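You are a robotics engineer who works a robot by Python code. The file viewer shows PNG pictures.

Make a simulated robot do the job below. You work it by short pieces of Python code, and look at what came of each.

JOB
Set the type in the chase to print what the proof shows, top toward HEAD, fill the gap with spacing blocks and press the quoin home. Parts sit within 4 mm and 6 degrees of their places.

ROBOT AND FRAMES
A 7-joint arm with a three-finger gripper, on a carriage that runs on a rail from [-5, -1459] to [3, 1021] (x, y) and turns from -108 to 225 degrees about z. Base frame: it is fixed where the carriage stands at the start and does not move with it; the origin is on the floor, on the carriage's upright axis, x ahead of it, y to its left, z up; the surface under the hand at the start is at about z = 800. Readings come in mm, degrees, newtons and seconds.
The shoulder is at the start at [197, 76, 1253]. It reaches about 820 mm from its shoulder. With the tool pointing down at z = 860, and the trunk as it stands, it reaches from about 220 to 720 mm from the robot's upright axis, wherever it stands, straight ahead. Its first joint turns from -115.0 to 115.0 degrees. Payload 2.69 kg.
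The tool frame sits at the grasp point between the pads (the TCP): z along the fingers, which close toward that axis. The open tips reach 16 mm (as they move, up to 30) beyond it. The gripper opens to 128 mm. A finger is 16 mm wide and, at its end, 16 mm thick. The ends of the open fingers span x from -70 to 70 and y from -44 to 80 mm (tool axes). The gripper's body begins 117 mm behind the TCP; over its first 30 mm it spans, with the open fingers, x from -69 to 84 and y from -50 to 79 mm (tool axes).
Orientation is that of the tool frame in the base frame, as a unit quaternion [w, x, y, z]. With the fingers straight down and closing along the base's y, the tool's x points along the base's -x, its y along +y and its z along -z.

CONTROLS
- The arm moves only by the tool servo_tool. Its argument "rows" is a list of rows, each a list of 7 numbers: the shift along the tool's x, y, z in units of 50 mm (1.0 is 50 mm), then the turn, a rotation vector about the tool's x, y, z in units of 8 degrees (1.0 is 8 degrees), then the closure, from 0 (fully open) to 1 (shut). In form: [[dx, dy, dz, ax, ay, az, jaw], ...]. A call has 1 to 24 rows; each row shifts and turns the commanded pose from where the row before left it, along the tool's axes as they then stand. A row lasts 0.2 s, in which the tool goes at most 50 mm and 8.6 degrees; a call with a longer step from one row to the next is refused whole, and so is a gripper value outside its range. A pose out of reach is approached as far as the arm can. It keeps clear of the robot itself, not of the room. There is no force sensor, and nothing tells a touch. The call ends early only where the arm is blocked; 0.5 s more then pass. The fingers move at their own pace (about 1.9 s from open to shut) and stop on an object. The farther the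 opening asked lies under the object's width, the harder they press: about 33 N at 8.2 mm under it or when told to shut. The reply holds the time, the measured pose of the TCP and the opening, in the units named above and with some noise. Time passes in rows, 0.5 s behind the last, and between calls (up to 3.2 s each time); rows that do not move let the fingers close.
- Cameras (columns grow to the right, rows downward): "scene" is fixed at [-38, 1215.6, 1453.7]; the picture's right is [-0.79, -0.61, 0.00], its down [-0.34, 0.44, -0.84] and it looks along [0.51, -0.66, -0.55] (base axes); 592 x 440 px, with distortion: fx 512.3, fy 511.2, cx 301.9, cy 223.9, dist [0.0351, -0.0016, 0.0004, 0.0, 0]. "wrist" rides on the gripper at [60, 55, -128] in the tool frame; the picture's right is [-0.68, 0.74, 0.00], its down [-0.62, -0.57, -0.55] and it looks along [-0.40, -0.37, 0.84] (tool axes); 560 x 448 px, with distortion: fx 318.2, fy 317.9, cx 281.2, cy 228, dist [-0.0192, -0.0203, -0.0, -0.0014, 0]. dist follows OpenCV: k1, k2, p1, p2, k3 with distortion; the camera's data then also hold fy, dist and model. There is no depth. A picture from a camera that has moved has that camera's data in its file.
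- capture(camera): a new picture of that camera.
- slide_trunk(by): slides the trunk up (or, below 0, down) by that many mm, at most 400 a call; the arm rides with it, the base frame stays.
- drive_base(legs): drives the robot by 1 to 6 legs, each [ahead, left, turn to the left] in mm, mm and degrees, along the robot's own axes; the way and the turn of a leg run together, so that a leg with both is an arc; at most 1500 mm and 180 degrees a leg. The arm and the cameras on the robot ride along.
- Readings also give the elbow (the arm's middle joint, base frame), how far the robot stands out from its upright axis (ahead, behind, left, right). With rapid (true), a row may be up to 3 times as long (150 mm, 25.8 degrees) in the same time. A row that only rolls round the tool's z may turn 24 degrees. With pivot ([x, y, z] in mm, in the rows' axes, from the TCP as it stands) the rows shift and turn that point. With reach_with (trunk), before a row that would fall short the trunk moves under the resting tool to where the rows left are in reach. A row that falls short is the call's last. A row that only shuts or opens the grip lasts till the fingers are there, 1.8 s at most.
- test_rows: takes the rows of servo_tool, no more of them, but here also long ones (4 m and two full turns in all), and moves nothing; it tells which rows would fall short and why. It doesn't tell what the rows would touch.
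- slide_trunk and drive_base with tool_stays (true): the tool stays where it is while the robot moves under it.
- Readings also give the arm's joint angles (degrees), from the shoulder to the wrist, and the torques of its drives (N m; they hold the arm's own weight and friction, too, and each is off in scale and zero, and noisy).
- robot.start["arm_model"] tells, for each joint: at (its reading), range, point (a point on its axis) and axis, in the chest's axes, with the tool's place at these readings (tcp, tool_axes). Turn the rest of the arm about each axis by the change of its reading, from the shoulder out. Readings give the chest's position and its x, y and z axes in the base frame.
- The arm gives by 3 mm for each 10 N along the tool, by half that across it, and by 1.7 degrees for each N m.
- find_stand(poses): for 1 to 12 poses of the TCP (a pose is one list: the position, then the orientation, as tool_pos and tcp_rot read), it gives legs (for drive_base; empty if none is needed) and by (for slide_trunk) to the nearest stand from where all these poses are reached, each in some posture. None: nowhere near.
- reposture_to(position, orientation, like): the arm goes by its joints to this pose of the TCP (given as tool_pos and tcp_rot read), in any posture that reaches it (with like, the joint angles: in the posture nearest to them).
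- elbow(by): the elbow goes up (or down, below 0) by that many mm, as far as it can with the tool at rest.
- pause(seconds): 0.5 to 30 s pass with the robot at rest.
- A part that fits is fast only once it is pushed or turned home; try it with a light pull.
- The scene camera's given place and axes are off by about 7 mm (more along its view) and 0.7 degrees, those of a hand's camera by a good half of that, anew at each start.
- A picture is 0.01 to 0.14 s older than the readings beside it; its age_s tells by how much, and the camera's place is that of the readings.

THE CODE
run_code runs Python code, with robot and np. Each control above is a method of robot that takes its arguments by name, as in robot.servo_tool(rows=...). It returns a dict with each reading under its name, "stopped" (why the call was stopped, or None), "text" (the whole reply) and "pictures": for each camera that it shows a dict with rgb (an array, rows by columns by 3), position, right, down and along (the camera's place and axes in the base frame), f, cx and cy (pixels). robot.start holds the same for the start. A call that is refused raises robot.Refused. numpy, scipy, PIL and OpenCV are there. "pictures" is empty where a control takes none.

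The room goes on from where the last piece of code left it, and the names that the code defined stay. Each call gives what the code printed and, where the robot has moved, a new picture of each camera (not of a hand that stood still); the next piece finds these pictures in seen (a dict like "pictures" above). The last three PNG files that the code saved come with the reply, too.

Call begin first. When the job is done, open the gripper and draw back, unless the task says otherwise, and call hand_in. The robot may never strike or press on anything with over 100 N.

Request:
begin()

```text
The code runs in /workdir/runs/start0.
t: 0.0
tool_pos: [599.0, 176.3, 1138.2]
tcp_rot: [0.0, 0.001, 1.0, 0.0]
gripper_width: 127.9
joint angles: [-29.1, 15.1, 34.2, 82.6, -20.8, 74.6, -6.9]
joint torques: [-0.12, -0.53, -13.29, -4.46, 0.03, 0.06, 0.02]
elbow: [383.2, 122.0, 1492.0]
trunk travel left (down, up): [-890.0, 100.0]
robot x, y, heading: [4.1, 0.1, -0.0]
stands out: [679.0, 219.0, 1231.0, 1670.0]
chest position: [-0.3, -0.7, 1272.9]
chest axes: [[1.0, 0.0, 0.0], [0.0, 1.0, 0.0], [0.0, 0.0, 1.0]]
at 0 s; pictures: scene, wrist
```

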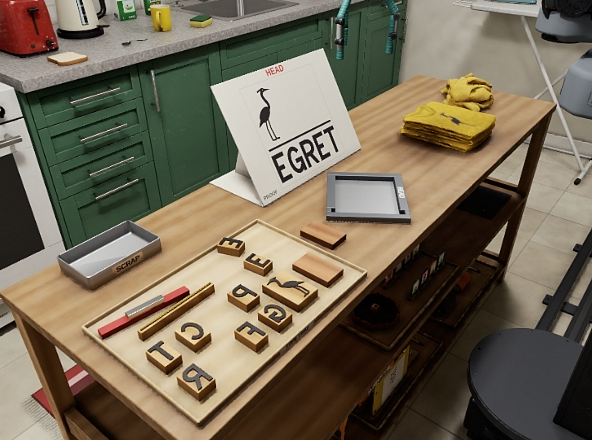

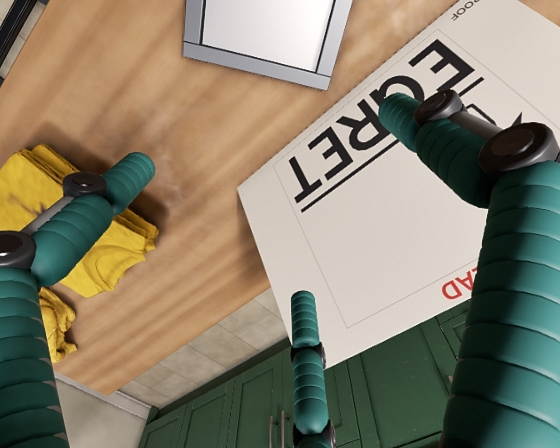

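```python
import numpy as np, cv2
from PIL import Image
s=robot.start
for k,v in s.items():
    if k!='pictures': print(k,':',v)
for k,v in s['pictures'].items():
    print(k,{a:b for a,b in v.items() if a!='rgb'})
im=s['pictures']['scene']['rgb']
Image.fromarray(im).crop((40,160,440,440)).resize((1600,1120),Image.LANCZOS).save('a.png')
Image.fromarray(im).crop((190,30,450,240)).resize((1300,1050),Image.LANCZOS).save('b.png')
```

```text
stopped : None
text : t: 0.0
tool_pos: [599.0, 176.3, 1138.2]
tcp_rot: [0.0, 0.001, 1.0, 0.0]
gripper_width: 127.9
joint angles: [-29.1, 15.1, 34.2, 82.6, -20.8, 74.6, -6.9]
joint torques: [-0.12, -0.53, -13.29, -4.46, 0.03, 0.06, 0.02]
elbow: [383.2, 122.0, 1492.0]
trunk travel left (down, up): [-890.0, 100.0]
robot x, y, heading: [4.1, 0.1, -0.0]
stands out: [679.0, 219.0, 1231.0, 1670.0]
chest position: [-0.3, -0.7, 1272.9]
chest axes: [[1.0, 0.0, 0.0], [0.0, 1.0, 0.0], [0.0, 0.0, 1.0]]
t : 0.0
tool_pos : [599.0, 176.3, 1138.2]
tcp_rot : [0.0, 0.001, 1.0, 0.0]
gripper_width : 127.9
joint angles : [-29.1, 15.1, 34.2, 82.6, -20.8, 74.6, -6.9]
joint torques : [-0.12, -0.53, -13.29, -4.46, 0.03, 0.06, 0.02]
elbow : [383.2, 122.0, 1492.0]
trunk travel left (down, up) : [-890.0, 100.0]
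robot x, y, heading : [4.1, 0.1, -0.0]
stands out : [679.0, 219.0, 1231.0, 1670.0]
chest position : [-0.3, -0.7, 1272.9]
chest axes : [[1.0, 0.0, 0.0], [0.0, 1.0, 0.0], [0.0, 0.0, 1.0]]
arm_model : {'at': [-29.09, 15.11, 34.16, 82.58, -20.84, 74.56, -6.86], 'range': [[-112.0, 112.0], [-135.0, 135.0], [-18.0, 155.0], [2.0, 147.0], [-164.0, 164.0], [-164.0, 164.0], [-172.0, 172.0]], 'point': [[60.0, 0.0, -100.0], [197.2, 76.3, -20.0], [197.2, 76.3, 0.0], [381.9, 122.3, 217.9], [461.8, 142.2, 215.7], [599.2, 176.4, 144.4], [599.2, 176.4, 74.4]], 'axis': [[0.0, 0.0, -1.0], [0.0, 0.0, -1.0], [-0.2416, 0.9704, 0.0], [-0.2416, 0.9704, 0.0], [0.8666, 0.2158, -0.4499], [0.1034, 0.8597, -0.5002], [-0.0001, 0.0, -1.0]], 'slides': [False, False, False, False, False, False, False], 'tcp': [599.2, 176.5, -135.6], 'tool_axes': [[-1.0, 0.0, 0.0001], [0.0, 1.0, 0.0], [-0.0001, 0.0, -1.0]]}
scene {'position': array([ -38. , 1215.6, 1453.7]), 'right': array([-0.7917, -0.6108,  0.    ]), 'down': array([-0.336 ,  0.4355, -0.8351]), 'along': array([ 0.5101, -0.6612, -0.5501]), 'f': 512.3, 'cx': 301.9, 'cy': 223.9, 'fy': 511.2, 'dist': array([ 0.0351, -0.0016,  0.0004,  0.    ,  0.    ]), 'model': 'radial', 'age_s': 0.039}
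wrist {'position': array([ 538.1,  231.1, 1265.5]), 'right': array([6.757e-01, 7.371e-01, 1.000e-04]), 'down': array([ 0.6165, -0.5651,  0.5483]), 'along': array([ 0.4042, -0.3705, -0.8362]), 'f': 318.2, 'cx': 281.2, 'cy': 228.0, 'fy': 317.9, 'dist': array([-0.0192, -0.0203, -0.    , -0.0014,  0.    ]), 'model': 'radial', 'age_s': 0.049}
at 0 s; pictures: a.png, b.png
```

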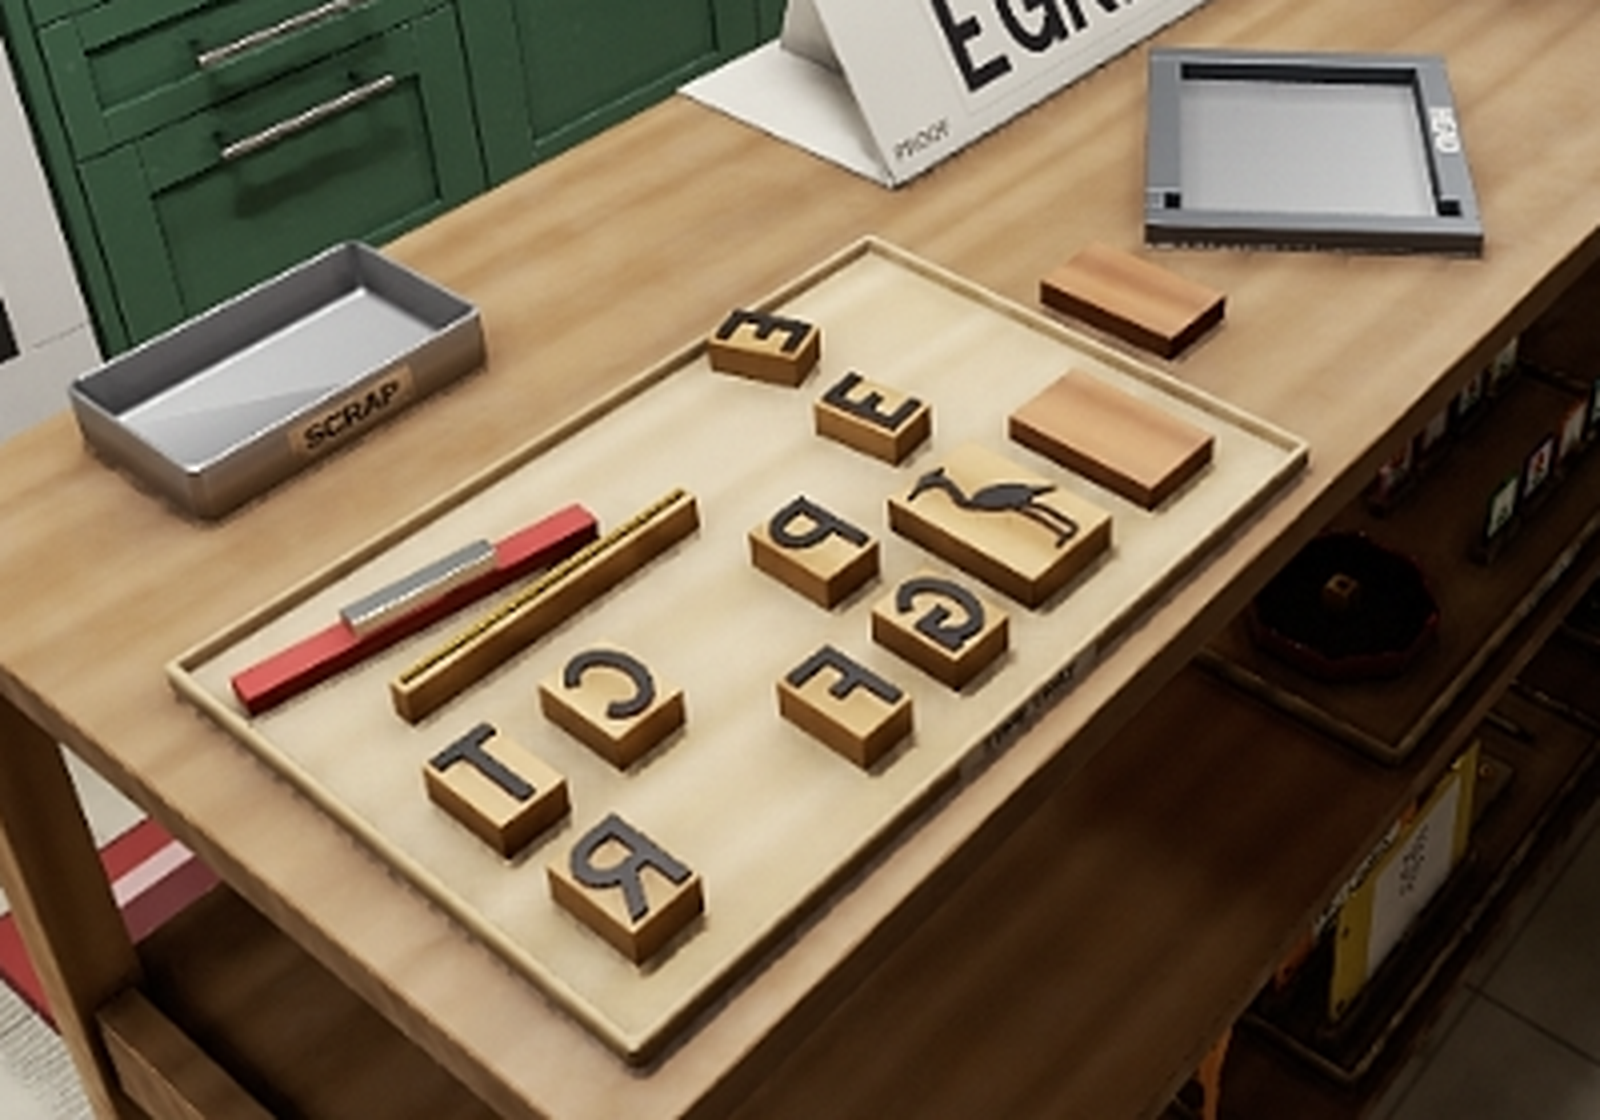

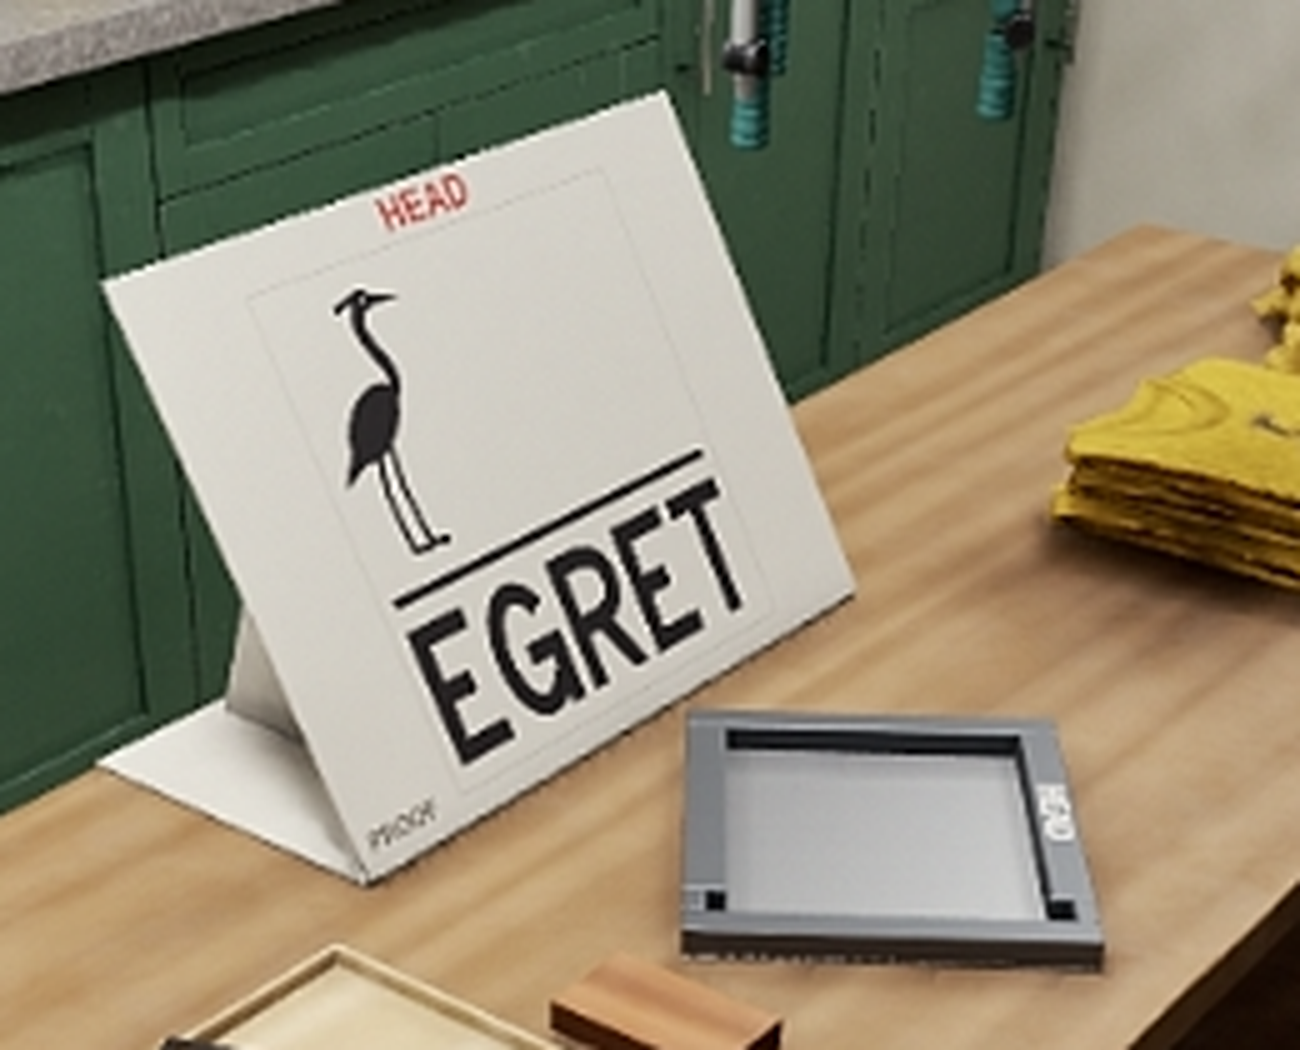

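```python
from scipy.spatial.transform import Rotation as Rot
import pickle
def q2R(q): return Rot.from_quat([q[1],q[2],q[3],q[0]]).as_matrix()
def R2q(R):
    q=Rot.from_matrix(R).as_quat(); return [float(q[3]),float(q[0]),float(q[1]),float(q[2])]
def camR(c):
    M=np.array([c['right'],c['down'],c['along']],float)
    u,_,vt=np.linalg.svd(M); return u@vt
def camK(c): return np.array([[c['f'],0,c['cx']],[0,c['fy'],c['cy']],[0,0,1.]])
def proj(c,P):
    P=np.atleast_2d(np.array(P,float))
    X=(P-c['position'])@camR(c).T
    x=X[:,0]/X[:,2]; y=X[:,1]/X[:,2]
    k1,k2,p1,p2,k3=c['dist']; r2=x*x+y*y
    d=1+k1*r2+k2*r2*r2+k3*r2**3
    xd=x*d+2*p1*x*y+p2*(r2+2*x*x); yd=y*d+p1*(r2+2*y*y)+2*p2*x*y
    o=np.stack([c['f']*xd+c['cx'],c['fy']*yd+c['cy']],1)
    o[(X[:,2]<=0)|(r2>2.0)]=-1e4
    return o
def ray(c,uv):
    uv=np.array(uv,float).reshape(-1,1,2)
    n=cv2.undistortPointsIter(uv,camK(c),np.array(c['dist'],float),None,None,(3,50,1e-9)).reshape(-1,2)
    d=np.c_[n,np.ones(len(n))]@camR(c)
    return d/np.linalg.norm(d,axis=1)[:,None]
def onz(c,uv,z):
    d=ray(c,uv); t=(z-c['position'][2])/d[:,2]
    return c['position']+d*t[:,None]
def top(c,z,x0,x1,y0,y1,s=2,grid=50,fn=None):
    # picture: up=+x, left=+y
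    xs=x1-(np.arange(int((x1-x0)*s))+.5)/s; ys=y1-(np.arange(int((y1-y0)*s))+.5)/s
    Y,X=np.meshgrid(ys,xs)
    uv=proj(c,np.c_[X.ravel(),Y.ravel(),np.full(X.size,z)]).astype(np.float32)
    o=cv2.remap(c['rgb'],uv[:,0].reshape(X.shape),uv[:,1].reshape(X.shape),cv2.INTER_CUBIC)
    if grid:
        o=o.copy(); g=o.copy()
        for x in np.arange(np.ceil(x0/grid)*grid,x1,grid):
            r=int((x1-x)*s); cv2.line(g,(0,r),(o.shape[1],r),(0,255,255),1); cv2.putText(o,str(int(x)),(2,r-2),0,.45,(255,0,255),1);cv2.putText(g,str(int(x)),(2,r-2),0,.45,(255,0,255),1)
        for y in np.arange(np.ceil(y0/grid)*grid,y1,grid):
            r=int((y1-y)*s); cv2.line(g,(r,0),(r,o.shape[0]),(0,255,255),1); cv2.putText(o,str(int(y)),(r+2,12),0,.45,(255,0,255),1);cv2.putText(g,str(int(y)),(r+2,12),0,.45,(255,0,255),1)
        o=cv2.addWeighted(o,.65,g,.35,0)
    if fn: Image.fromarray(o).save(fn)
    return o
sc0=robot.start['pictures']['scene']; w0=robot.start['pictures']['wrist']
top(sc0,820,250,900,50,1050,1.6,fn='a.png');
top(w0,820,350,750,50,500,2,fn='b.png');
```

```text
at 0 s; pictures: a.png, b.png
```

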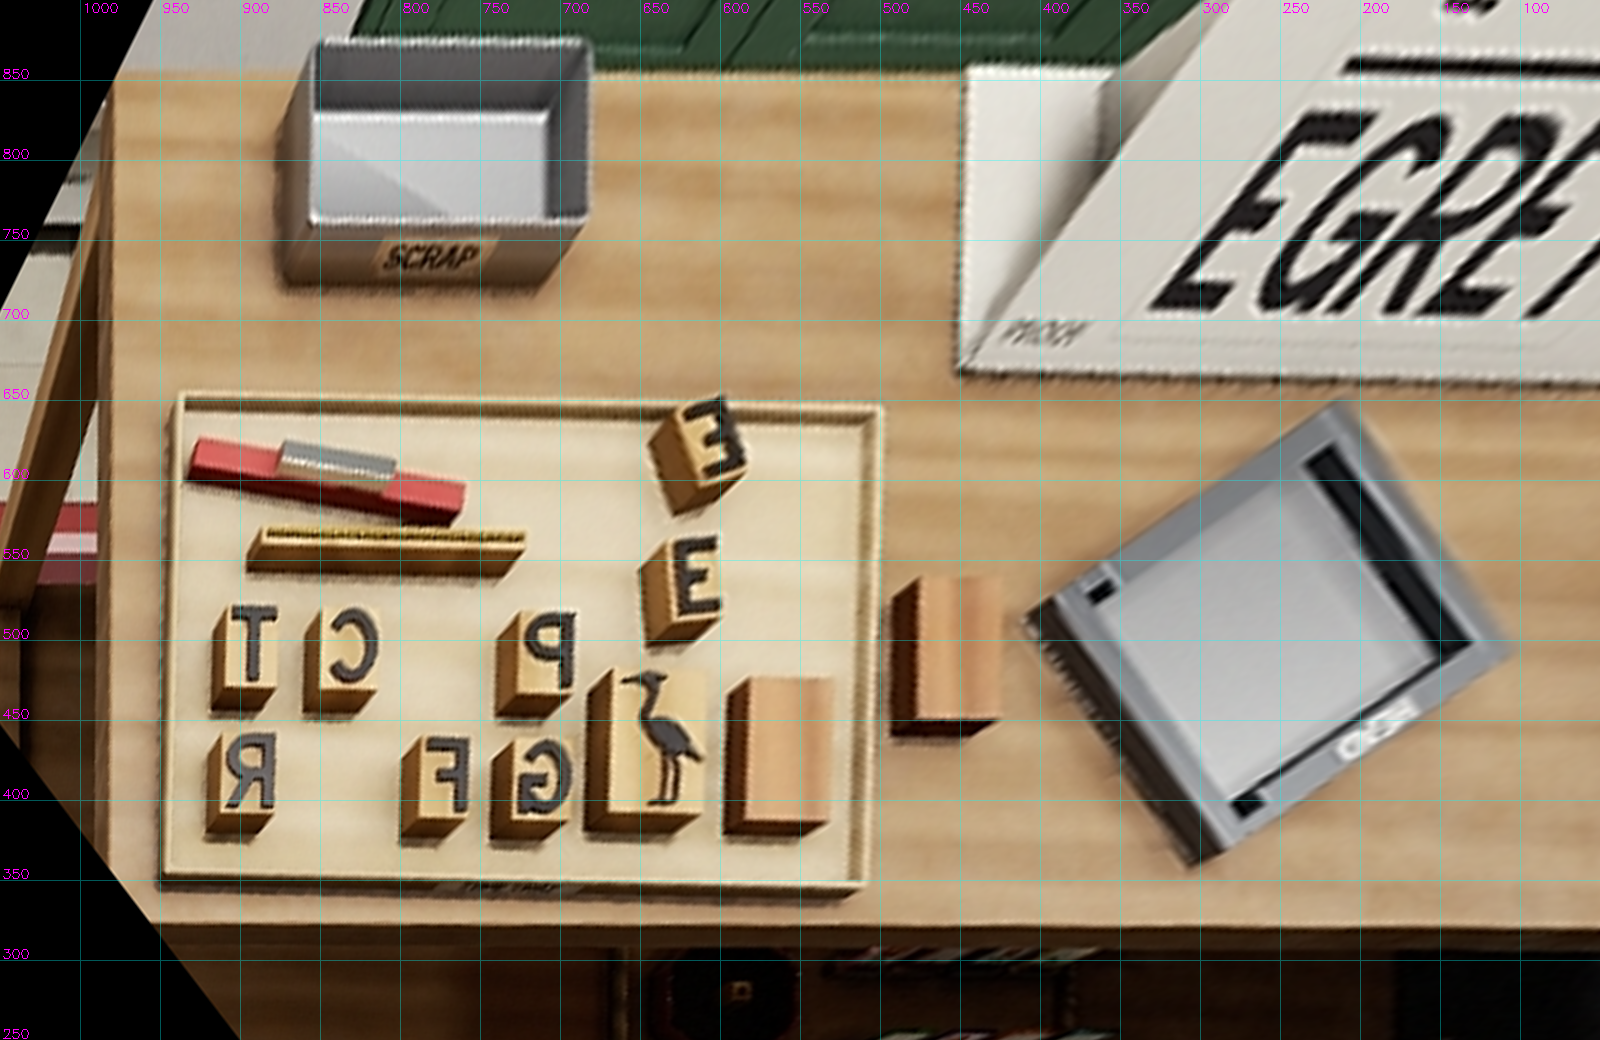

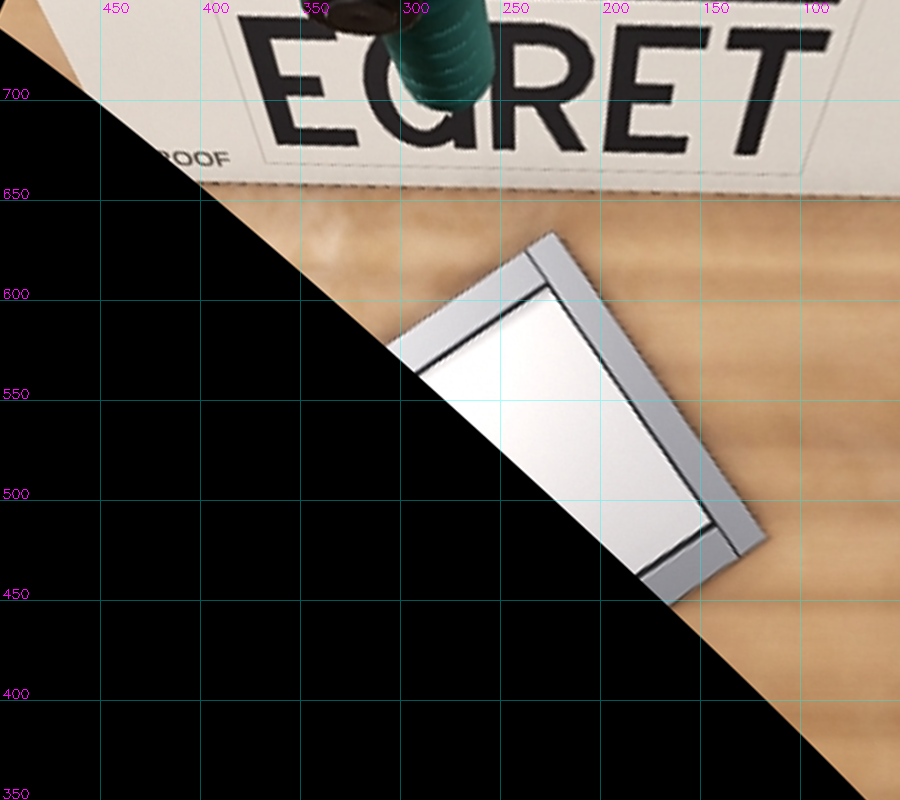

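```python
ST={'r':robot.start,'jaw':0.0}
def cur():
    r=ST['r']; return np.array(r['tool_pos'],float),q2R(r['tcp_rot'])
def upd(r):
    ST['r']=r
    if r.get('stopped'): print('STOPPED:',r['stopped'])
    return r
def Rdown(yaw):
    # yaw=0: tool x = -base x, tool y=+base y
    return Rot.from_euler('z',yaw,degrees=True).as_matrix()@np.diag([-1.,1,-1])
def yawof(R): 
    return np.degrees(np.arctan2(-R[1,0],-R[0,0]))
def mkrows(p0,R0,p1,R1,jaw,step=40,astep=8):
    rv=Rot.from_matrix(R0.T@R1).as_rotvec()
    ang=np.degrees(np.linalg.norm(rv))
    n=int(max(1,np.ceil(np.linalg.norm(p1-p0)/step),np.ceil(ang/astep)))
    rows=[];R=R0.copy();dR=Rot.from_rotvec(rv/n).as_matrix()
    for i in range(n):
        d=R.T@((p1-p0)/n)
        rows.append([*(d/50),*(np.degrees(rv/n)/8),jaw]); R=R@dR
    return [[float(x) for x in r] for r in rows]
def stat():
    r=ST['r'];p,R=cur()
    print('t',r['t'],'pos',p,'yaw %.1f'%yawof(R),'zax',R[:,2].round(3),'w',r['gripper_width'],'J',r['joint angles'],'base',r['robot x, y, heading'])
def goto(p=None,R=None,jaw=None,step=40,astep=8,v=True,**kw):
    p0,R0=cur()
    p=p0 if p is None else np.array(p,float); R=R0 if R is None else R
    if jaw is not None: ST['jaw']=jaw
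    rows=mkrows(p0,R0,p,R,ST['jaw'],step,astep)
    for i in range(0,len(rows),24):
        r=upd(robot.servo_tool(rows=rows[i:i+24],**kw))
        if r['stopped']: break
    if v: stat()
    return r
def test(p,R):
    p0,R0=cur()
    rows=mkrows(p0,R0,np.array(p,float),R,ST['jaw'],60,12)
    print(robot.test_rows(rows=rows[:24])['text'])
PICS={}
def cap(name,cam='wrist'):
    r=robot.capture(camera=cam); c=dict(r['pictures'][cam])
    p,R=cur(); c['tp']=np.array(r.get('tool_pos',p),float); c['tR']=q2R(r['tcp_rot']) if 'tcp_rot' in r else R
    PICS[name]=c; return c
def big(c,fn,s=2.5,box=None):
    im=Image.fromarray(c['rgb'])
    if box: im=im.crop(box)
    im.resize((int(im.width*s),int(im.height*s)),Image.LANCZOS).save(fn)
test([430,330,1050],Rdown(0))
r=goto([430,330,1050],Rdown(0))
print(r['text'])
r=robot.capture(camera='wrist'); print(r.keys())
c=cap('c1'); big(c,'a.png')
top(c,816,330,700,50,500,3,fn='b.png');
```

```text
every row is in reach
t 1.9 pos [ 427.7  329.5 1050.8] yaw 0.0 zax [ 0.004 -0.002 -1.   ] w 127.9 J [-53.3, 16.5, 30.9, 113.9, -10.9, 40.8, 26.5] base [4.1, 0.1, -0.0]
t: 1.9
tool_pos: [427.7, 329.5, 1050.8]
tcp_rot: [0.002, 0.0, 1.0, -0.001]
gripper_width: 127.9
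joint angles: [-53.3, 16.5, 30.9, 113.9, -10.9, 40.8, 26.5]
joint torques: [0.6, -0.23, -11.85, -3.23, 0.1, 0.1, 0.01]
elbow: [294.1, 232.0, 1500.6]
joints allow a turn about the tool's z of: [160.0, -210.0]
trunk travel left (down, up): [-890.0, 100.0]
robot x, y, heading: [4.1, 0.1, -0.0]
stands out: [507.0, 218.0, 1231.0, 1670.0]
chest position: [-0.5, -0.4, 1272.9]
chest axes: [[1.0, 0.0, 0.0002], [0.0, 1.0, -0.0002], [-0.0002, 0.0002, 1.0]]
dict_keys(['stopped', 'text', 'taken', 'pictures'])
at 2 s; pictures: scene, wrist, a.png, b.png
```

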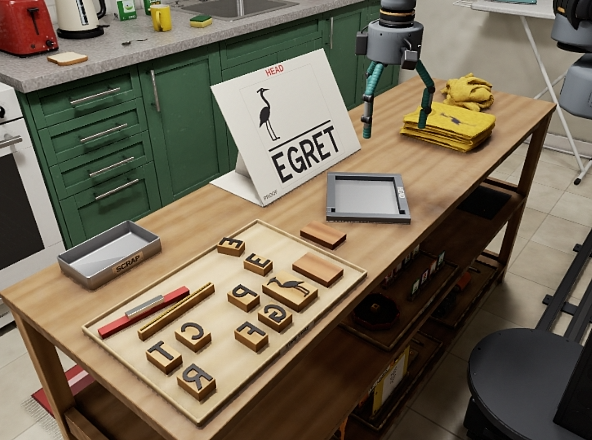

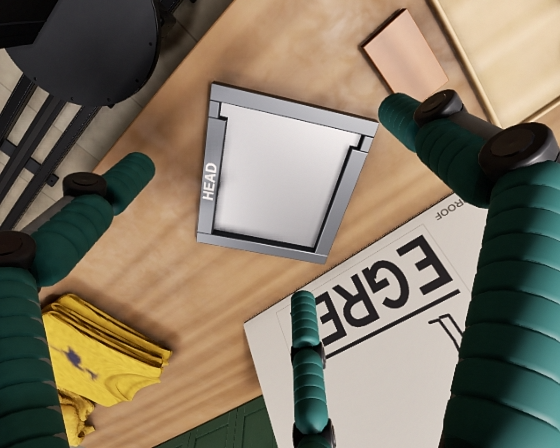

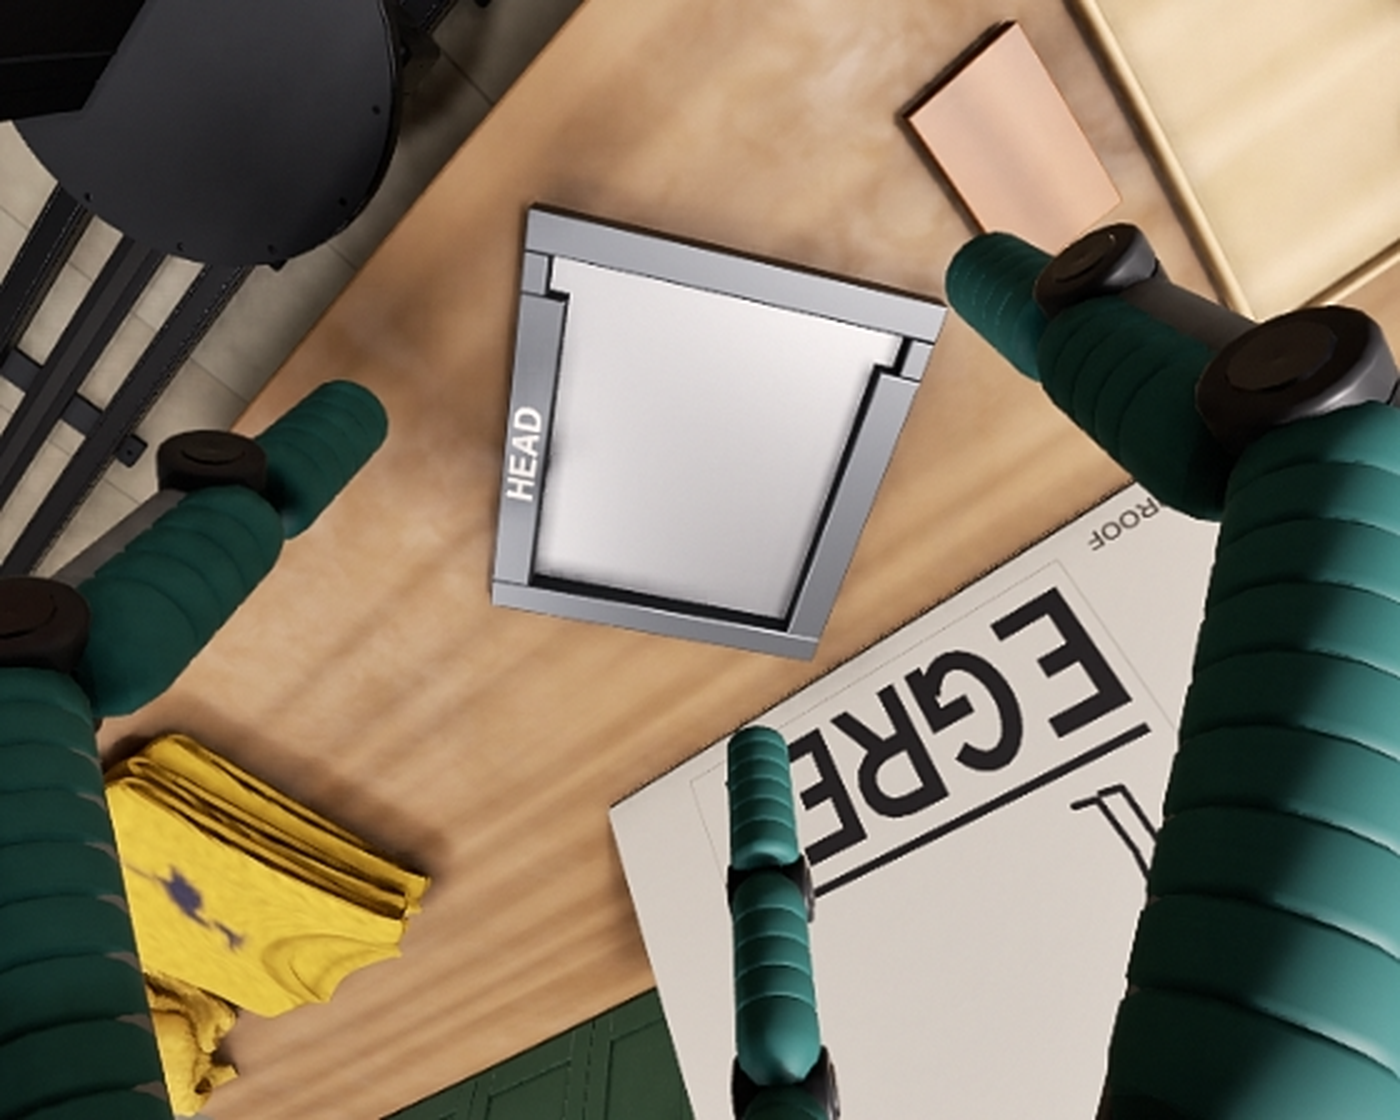

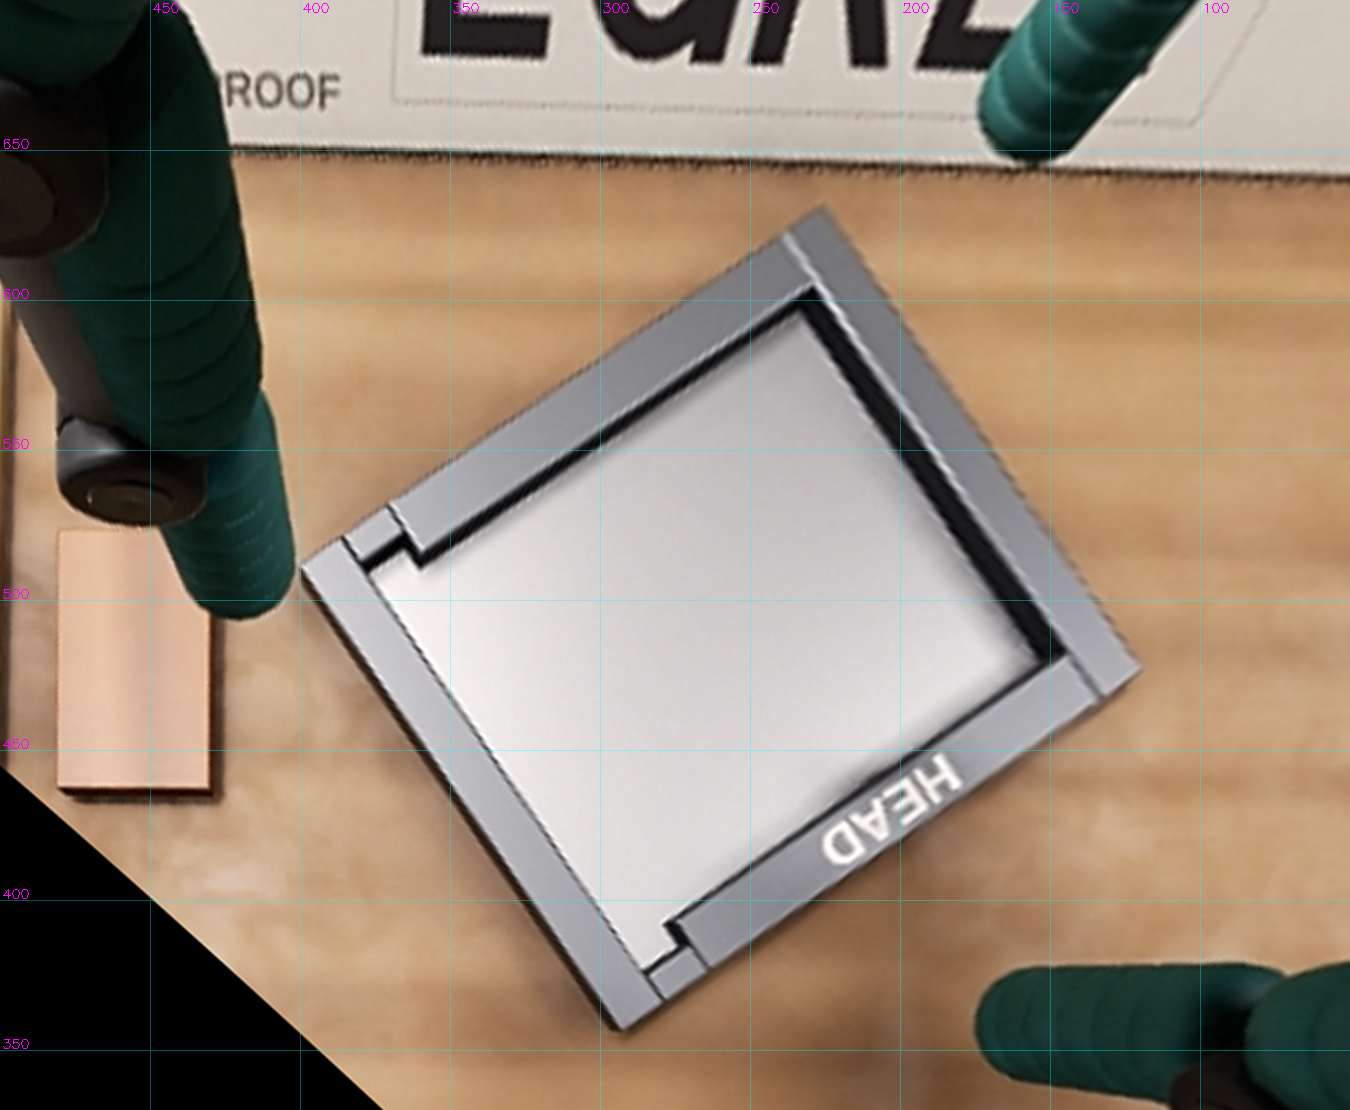

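```python
def jaw(j,n=1):
    ST['jaw']=j
    r=upd(robot.servo_tool(rows=[[0,0,0,0,0,0,float(j)]]*n)); return r
ims=[];ims2=[]
for j in [0,0.25,0.5,0.65,0.8,1.0]:
    r=jaw(j); print(j,r['gripper_width'],r['tool_pos'],r['t'])
    c=cap('j%.2f'%j); ims.append(c['rgb'])
    s=cap('js%.2f'%j,'scene'); ims2.append(cv2.resize(s['rgb'][10:160,340:450],None,fx=4,fy=4,interpolation=cv2.INTER_CUBIC))
Image.fromarray(np.vstack([np.hstack(ims[:3]),np.hstack(ims[3:])])).save('a.png')
Image.fromarray(np.vstack([np.hstack(ims2[:3]),np.hstack(ims2[3:])])).save('b.png')
```

```text
0 127.9 [427.6, 329.8, 1050.7] 2.3
0.25 96.0 [428.2, 328.2, 1052.2] 3.1
0.5 63.6 [428.2, 328.2, 1052.2] 4.1
0.65 44.8 [428.2, 328.2, 1052.2] 4.7
0.8 25.8 [428.2, 328.2, 1052.2] 5.3
1.0 2.2 [428.2, 328.2, 1052.2] 6.0
at 6 s; pictures: scene, wrist, a.png, b.png
```

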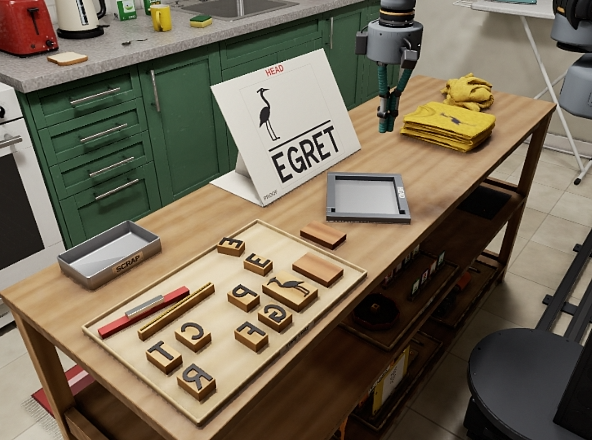

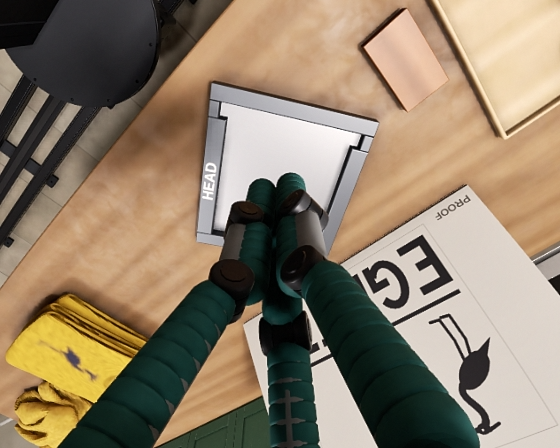

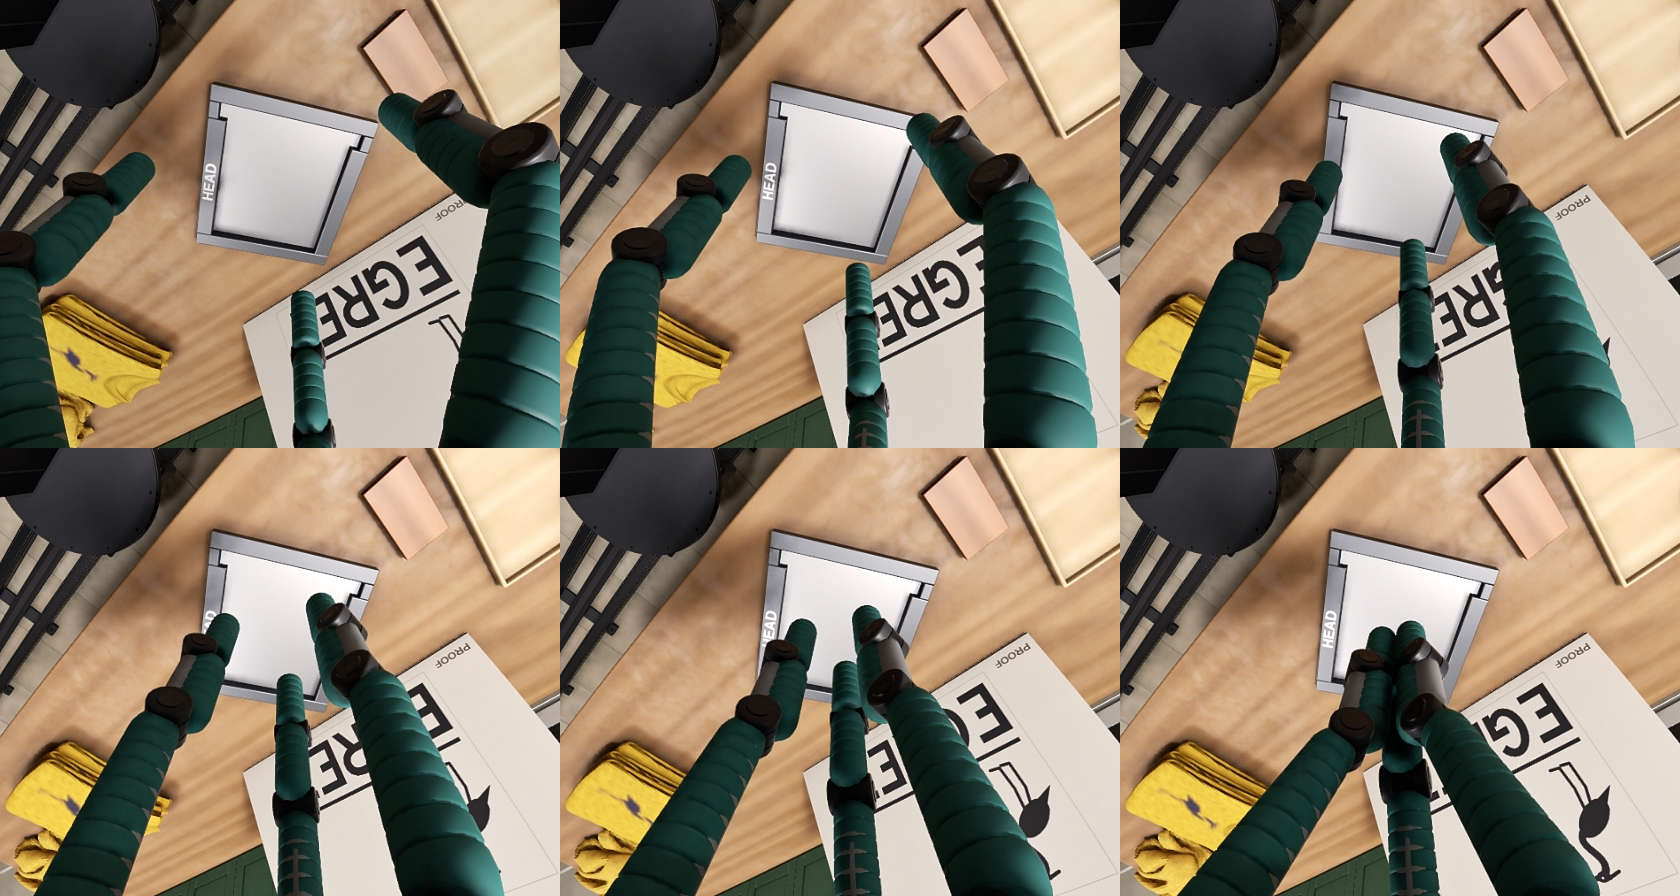

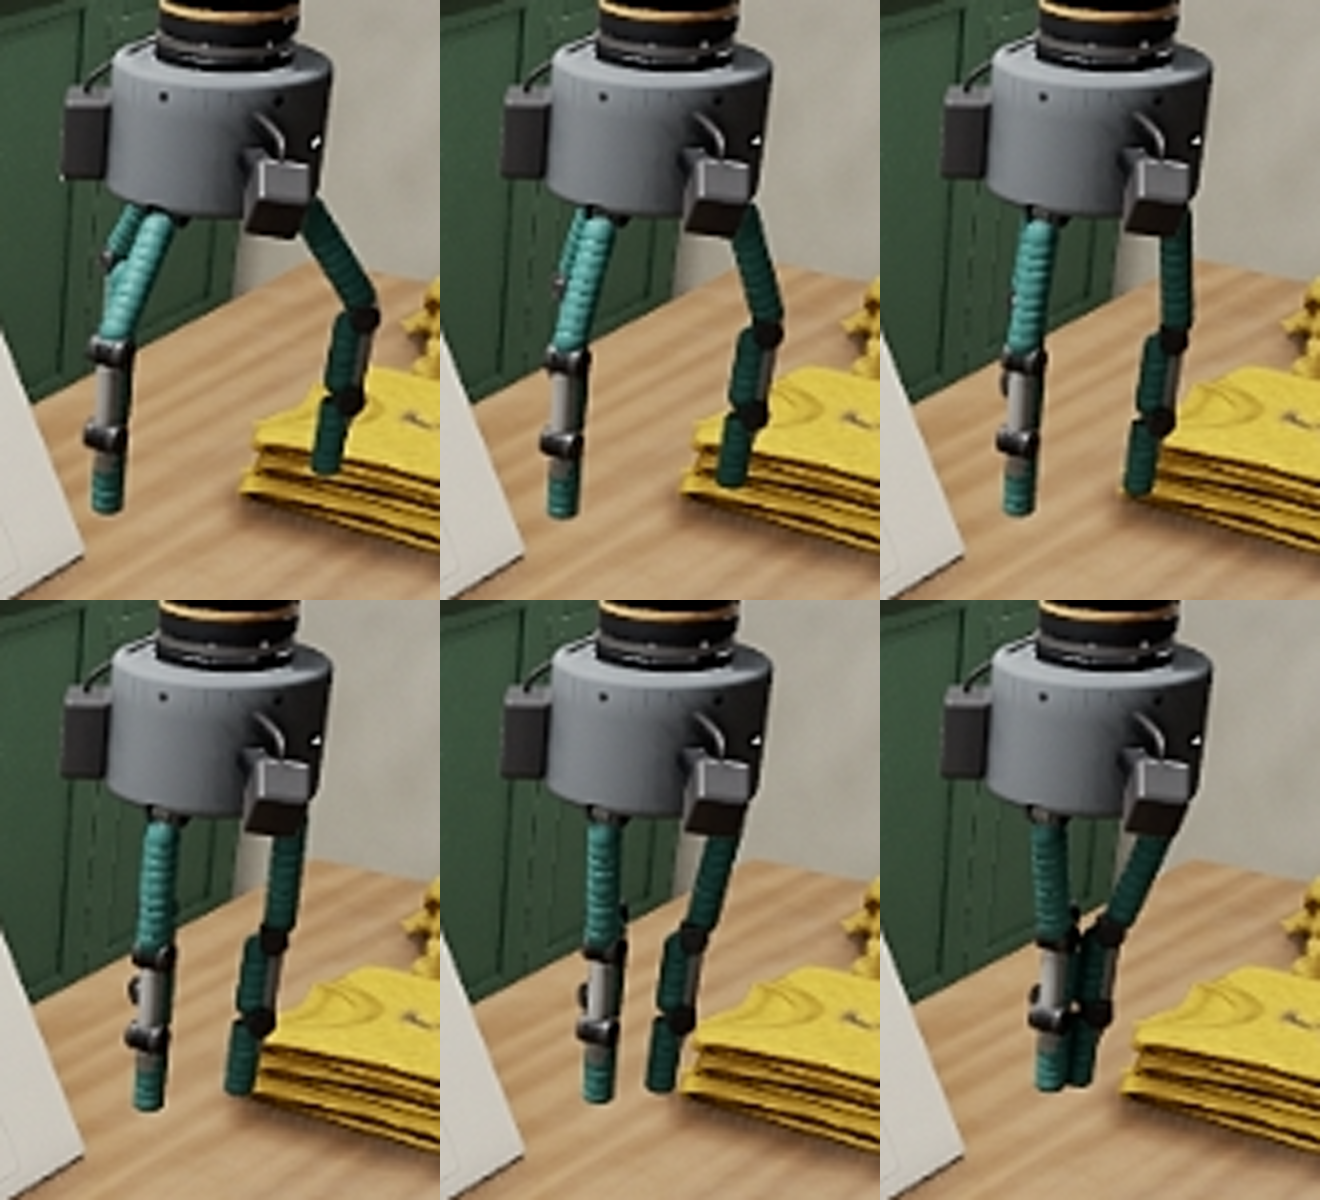

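```python
def gray(c): return cv2.cvtColor(c['rgb'],cv2.COLOR_RGB2GRAY).astype(np.float32)
a=gray(PICS['c1'])[70:150,195:300]
for k in ['j0.00','j0.25','j0.50','j0.65','j1.00']:
    b=gray(PICS[k])[70:150,195:300]
    W=np.eye(2,3,dtype=np.float32)
    cc,W=cv2.findTransformECC(a,b,W,cv2.MOTION_TRANSLATION)
    print(k,W[:,2],cc,PICS[k]['position'],PICS[k]['along'])
print(PICS['c1']['position'],PICS['c1']['along'])
for i in range(4):
    r=upd(robot.pause(seconds=0.5)); print(r['tool_pos'],r['tcp_rot'],r['joint angles'],r['chest position'])
for i in range(4):
    r=upd(robot.servo_tool(rows=[[0,0,0,0,0,0,1.]])); print(r['tool_pos'],r['tcp_rot'],r['joint angles'],r['chest position'])
```

```text
j0.00 [-0.15729596  0.5796484 ] 0.9981914305555779 [ 366.7  384.7 1179.4] [ 0.4037 -0.3704 -0.8365]
j0.25 [-0.08692401 -0.46428066] 0.9865858353719253 [ 367.3  383.2 1179.8] [ 0.4049 -0.3719 -0.8353]
j0.50 [-0.06635073 -0.34247908] 0.9787941982035179 [ 367.3  383.2 1179.8] [ 0.405  -0.3718 -0.8353]
j0.65 [-0.08684798 -0.32202318] 0.9755718226513045 [ 367.3  383.2 1179.8] [ 0.405  -0.3718 -0.8353]
j1.00 [-0.03766344 -0.3498206 ] 0.9737568049562055 [ 367.3  383.2 1179.8] [ 0.405  -0.3718 -0.8353]
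[ 365.3  385.1 1179.2] [ 0.4049 -0.3736 -0.8346]
[428.2, 328.2, 1052.2] [0.0, 0.0, 1.0, 0.0] [-53.1, 16.5, 30.9, 113.9, -10.6, 40.9, 26.1] [-0.3, -0.7, 1272.9]
[428.2, 328.2, 1052.2] [0.0, 0.0, 1.0, 0.0] [-53.1, 16.5, 30.9, 113.9, -10.6, 40.9, 26.1] [-0.3, -0.7, 1272.9]
[428.2, 328.2, 1052.2] [0.0, 0.0, 1.0, 0.0] [-53.1, 16.5, 30.9, 113.9, -10.6, 40.9, 26.1] [-0.3, -0.7, 1272.9]
[428.2, 328.2, 1052.2] [0.0, 0.0, 1.0, 0.0] [-53.1, 16.5, 30.9, 113.9, -10.6, 40.9, 26.1] [-0.3, -0.7, 1272.9]
[428.2, 328.2, 1052.2] [0.0, 0.0, 1.0, 0.0] [-53.1, 16.5, 30.9, 113.9, -10.6, 40.9, 26.1] [-0.3, -0.7, 1272.9]
[428.2, 328.2, 1052.2] [0.0, 0.0, 1.0, 0.0] [-53.1, 16.5, 30.9, 113.9, -10.6, 40.9, 26.1] [-0.3, -0.7, 1272.9]
[428.2, 328.2, 1052.2] [0.0, 0.0, 1.0, 0.0] [-53.1, 16.5, 30.9, 113.9, -10.6, 40.9, 26.1] [-0.3, -0.7, 1272.9]
[428.2, 328.2, 1052.2] [0.0, 0.0, 1.0, 0.0] [-53.1, 16.5, 30.9, 113.9, -10.6, 40.9, 26.1] [-0.3, -0.7, 1272.9]
at 9 s; pictures: scene, wrist
```

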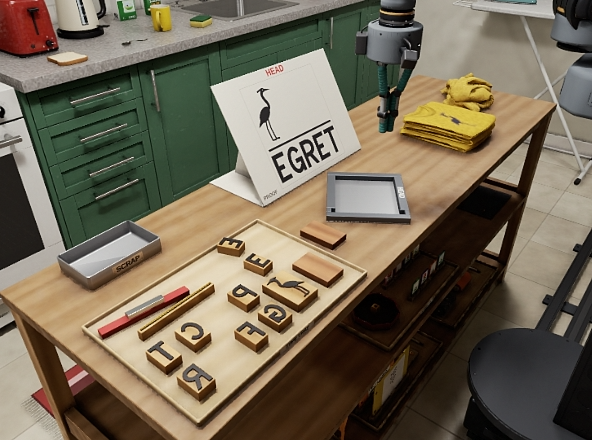

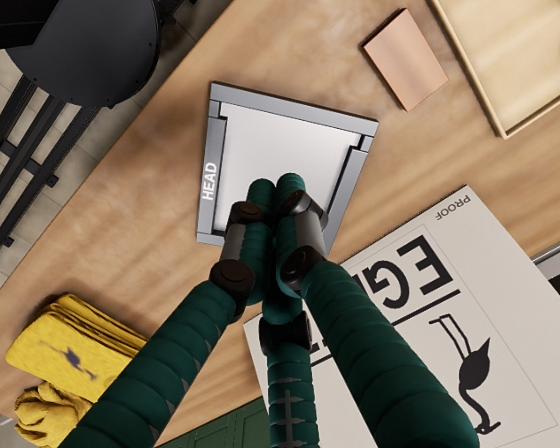

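```python
CAMP=np.array([60.,55,-128])
c=PICS['j0.25']; 
CAMR=camR(c)@c['tR']   # rows: cam axes in tool frame
print(CAMR, c['tR'].T@(c['position']-c['tp']))
def viewpose(target,yaw,z,uv=(278,165),R=None):
    R=Rdown(yaw) if R is None else R
    d=np.array([(uv[0]-281.2)/318.2,(uv[1]-228)/317.9,1])@CAMR; d=R@d
    cz=z+(R@CAMP)[2]
    t=(target[2]-cz)/d[2]
    cp=np.array(target)-d*t
    return cp-R@CAMP,R
jaw(0.0)
CH=[495,258,812]
ims=[]
for i,(yw,z) in enumerate([(0,950),(-50,960),(-100,950),(-140,980)]):
    p,R=viewpose(CH,yw,z); print(p.round(0))
    goto(p,R); upd(robot.pause(seconds=0.5))
    c=cap('cal%d'%i); ims.append(c['rgb'])
Image.fromarray(np.vstack([np.hstack(ims[:2]),np.hstack(ims[2:])])).save('a.png')
```

```text
[[-6.76211790e-01  7.36707250e-01  2.08460976e-04]
 [-6.15458804e-01 -5.64764217e-01 -5.49774353e-01]
 [-4.04905021e-01 -3.71892199e-01  8.35313185e-01]] [  60.9   55.  -127.6]
[477. 278. 950.]
t 12.5 pos [480.  280.4 950. ] yaw -0.0 zax [-0.002  0.    -1.   ] w 128.0 J [-46.7, 18.7, 49.0, 110.5, -5.9, 23.9, 21.9] base [4.1, 0.1, -0.0]
[499. 289. 960.]
t 14.8 pos [499.6 288.6 958. ] yaw -50.2 zax [-0.008  0.002 -1.   ] w 128.0 J [-51.4, 25.7, 50.5, 102.4, -7.6, 31.7, 67.5] base [4.1, 0.1, -0.0]
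[518. 272. 950.]
t 17.1 pos [517.1 271.  949.5] yaw -100.0 zax [ 0.008 -0.001 -1.   ] w 128.0 J [-55.7, 34.6, 53.1, 98.6, -8.2, 32.2, 112.8] base [4.1, 0.1, -0.0]
[534. 253. 980.]
t 19.1 pos [535.3 253.6 978.9] yaw -140.2 zax [ 0.002  0.001 -1.   ] w 128.0 J [-57.0, 39.6, 50.5, 94.1, -10.6, 41.1, 147.0] base [4.1, 0.1, -0.0]
at 20 s; pictures: scene, wrist, a.png
```

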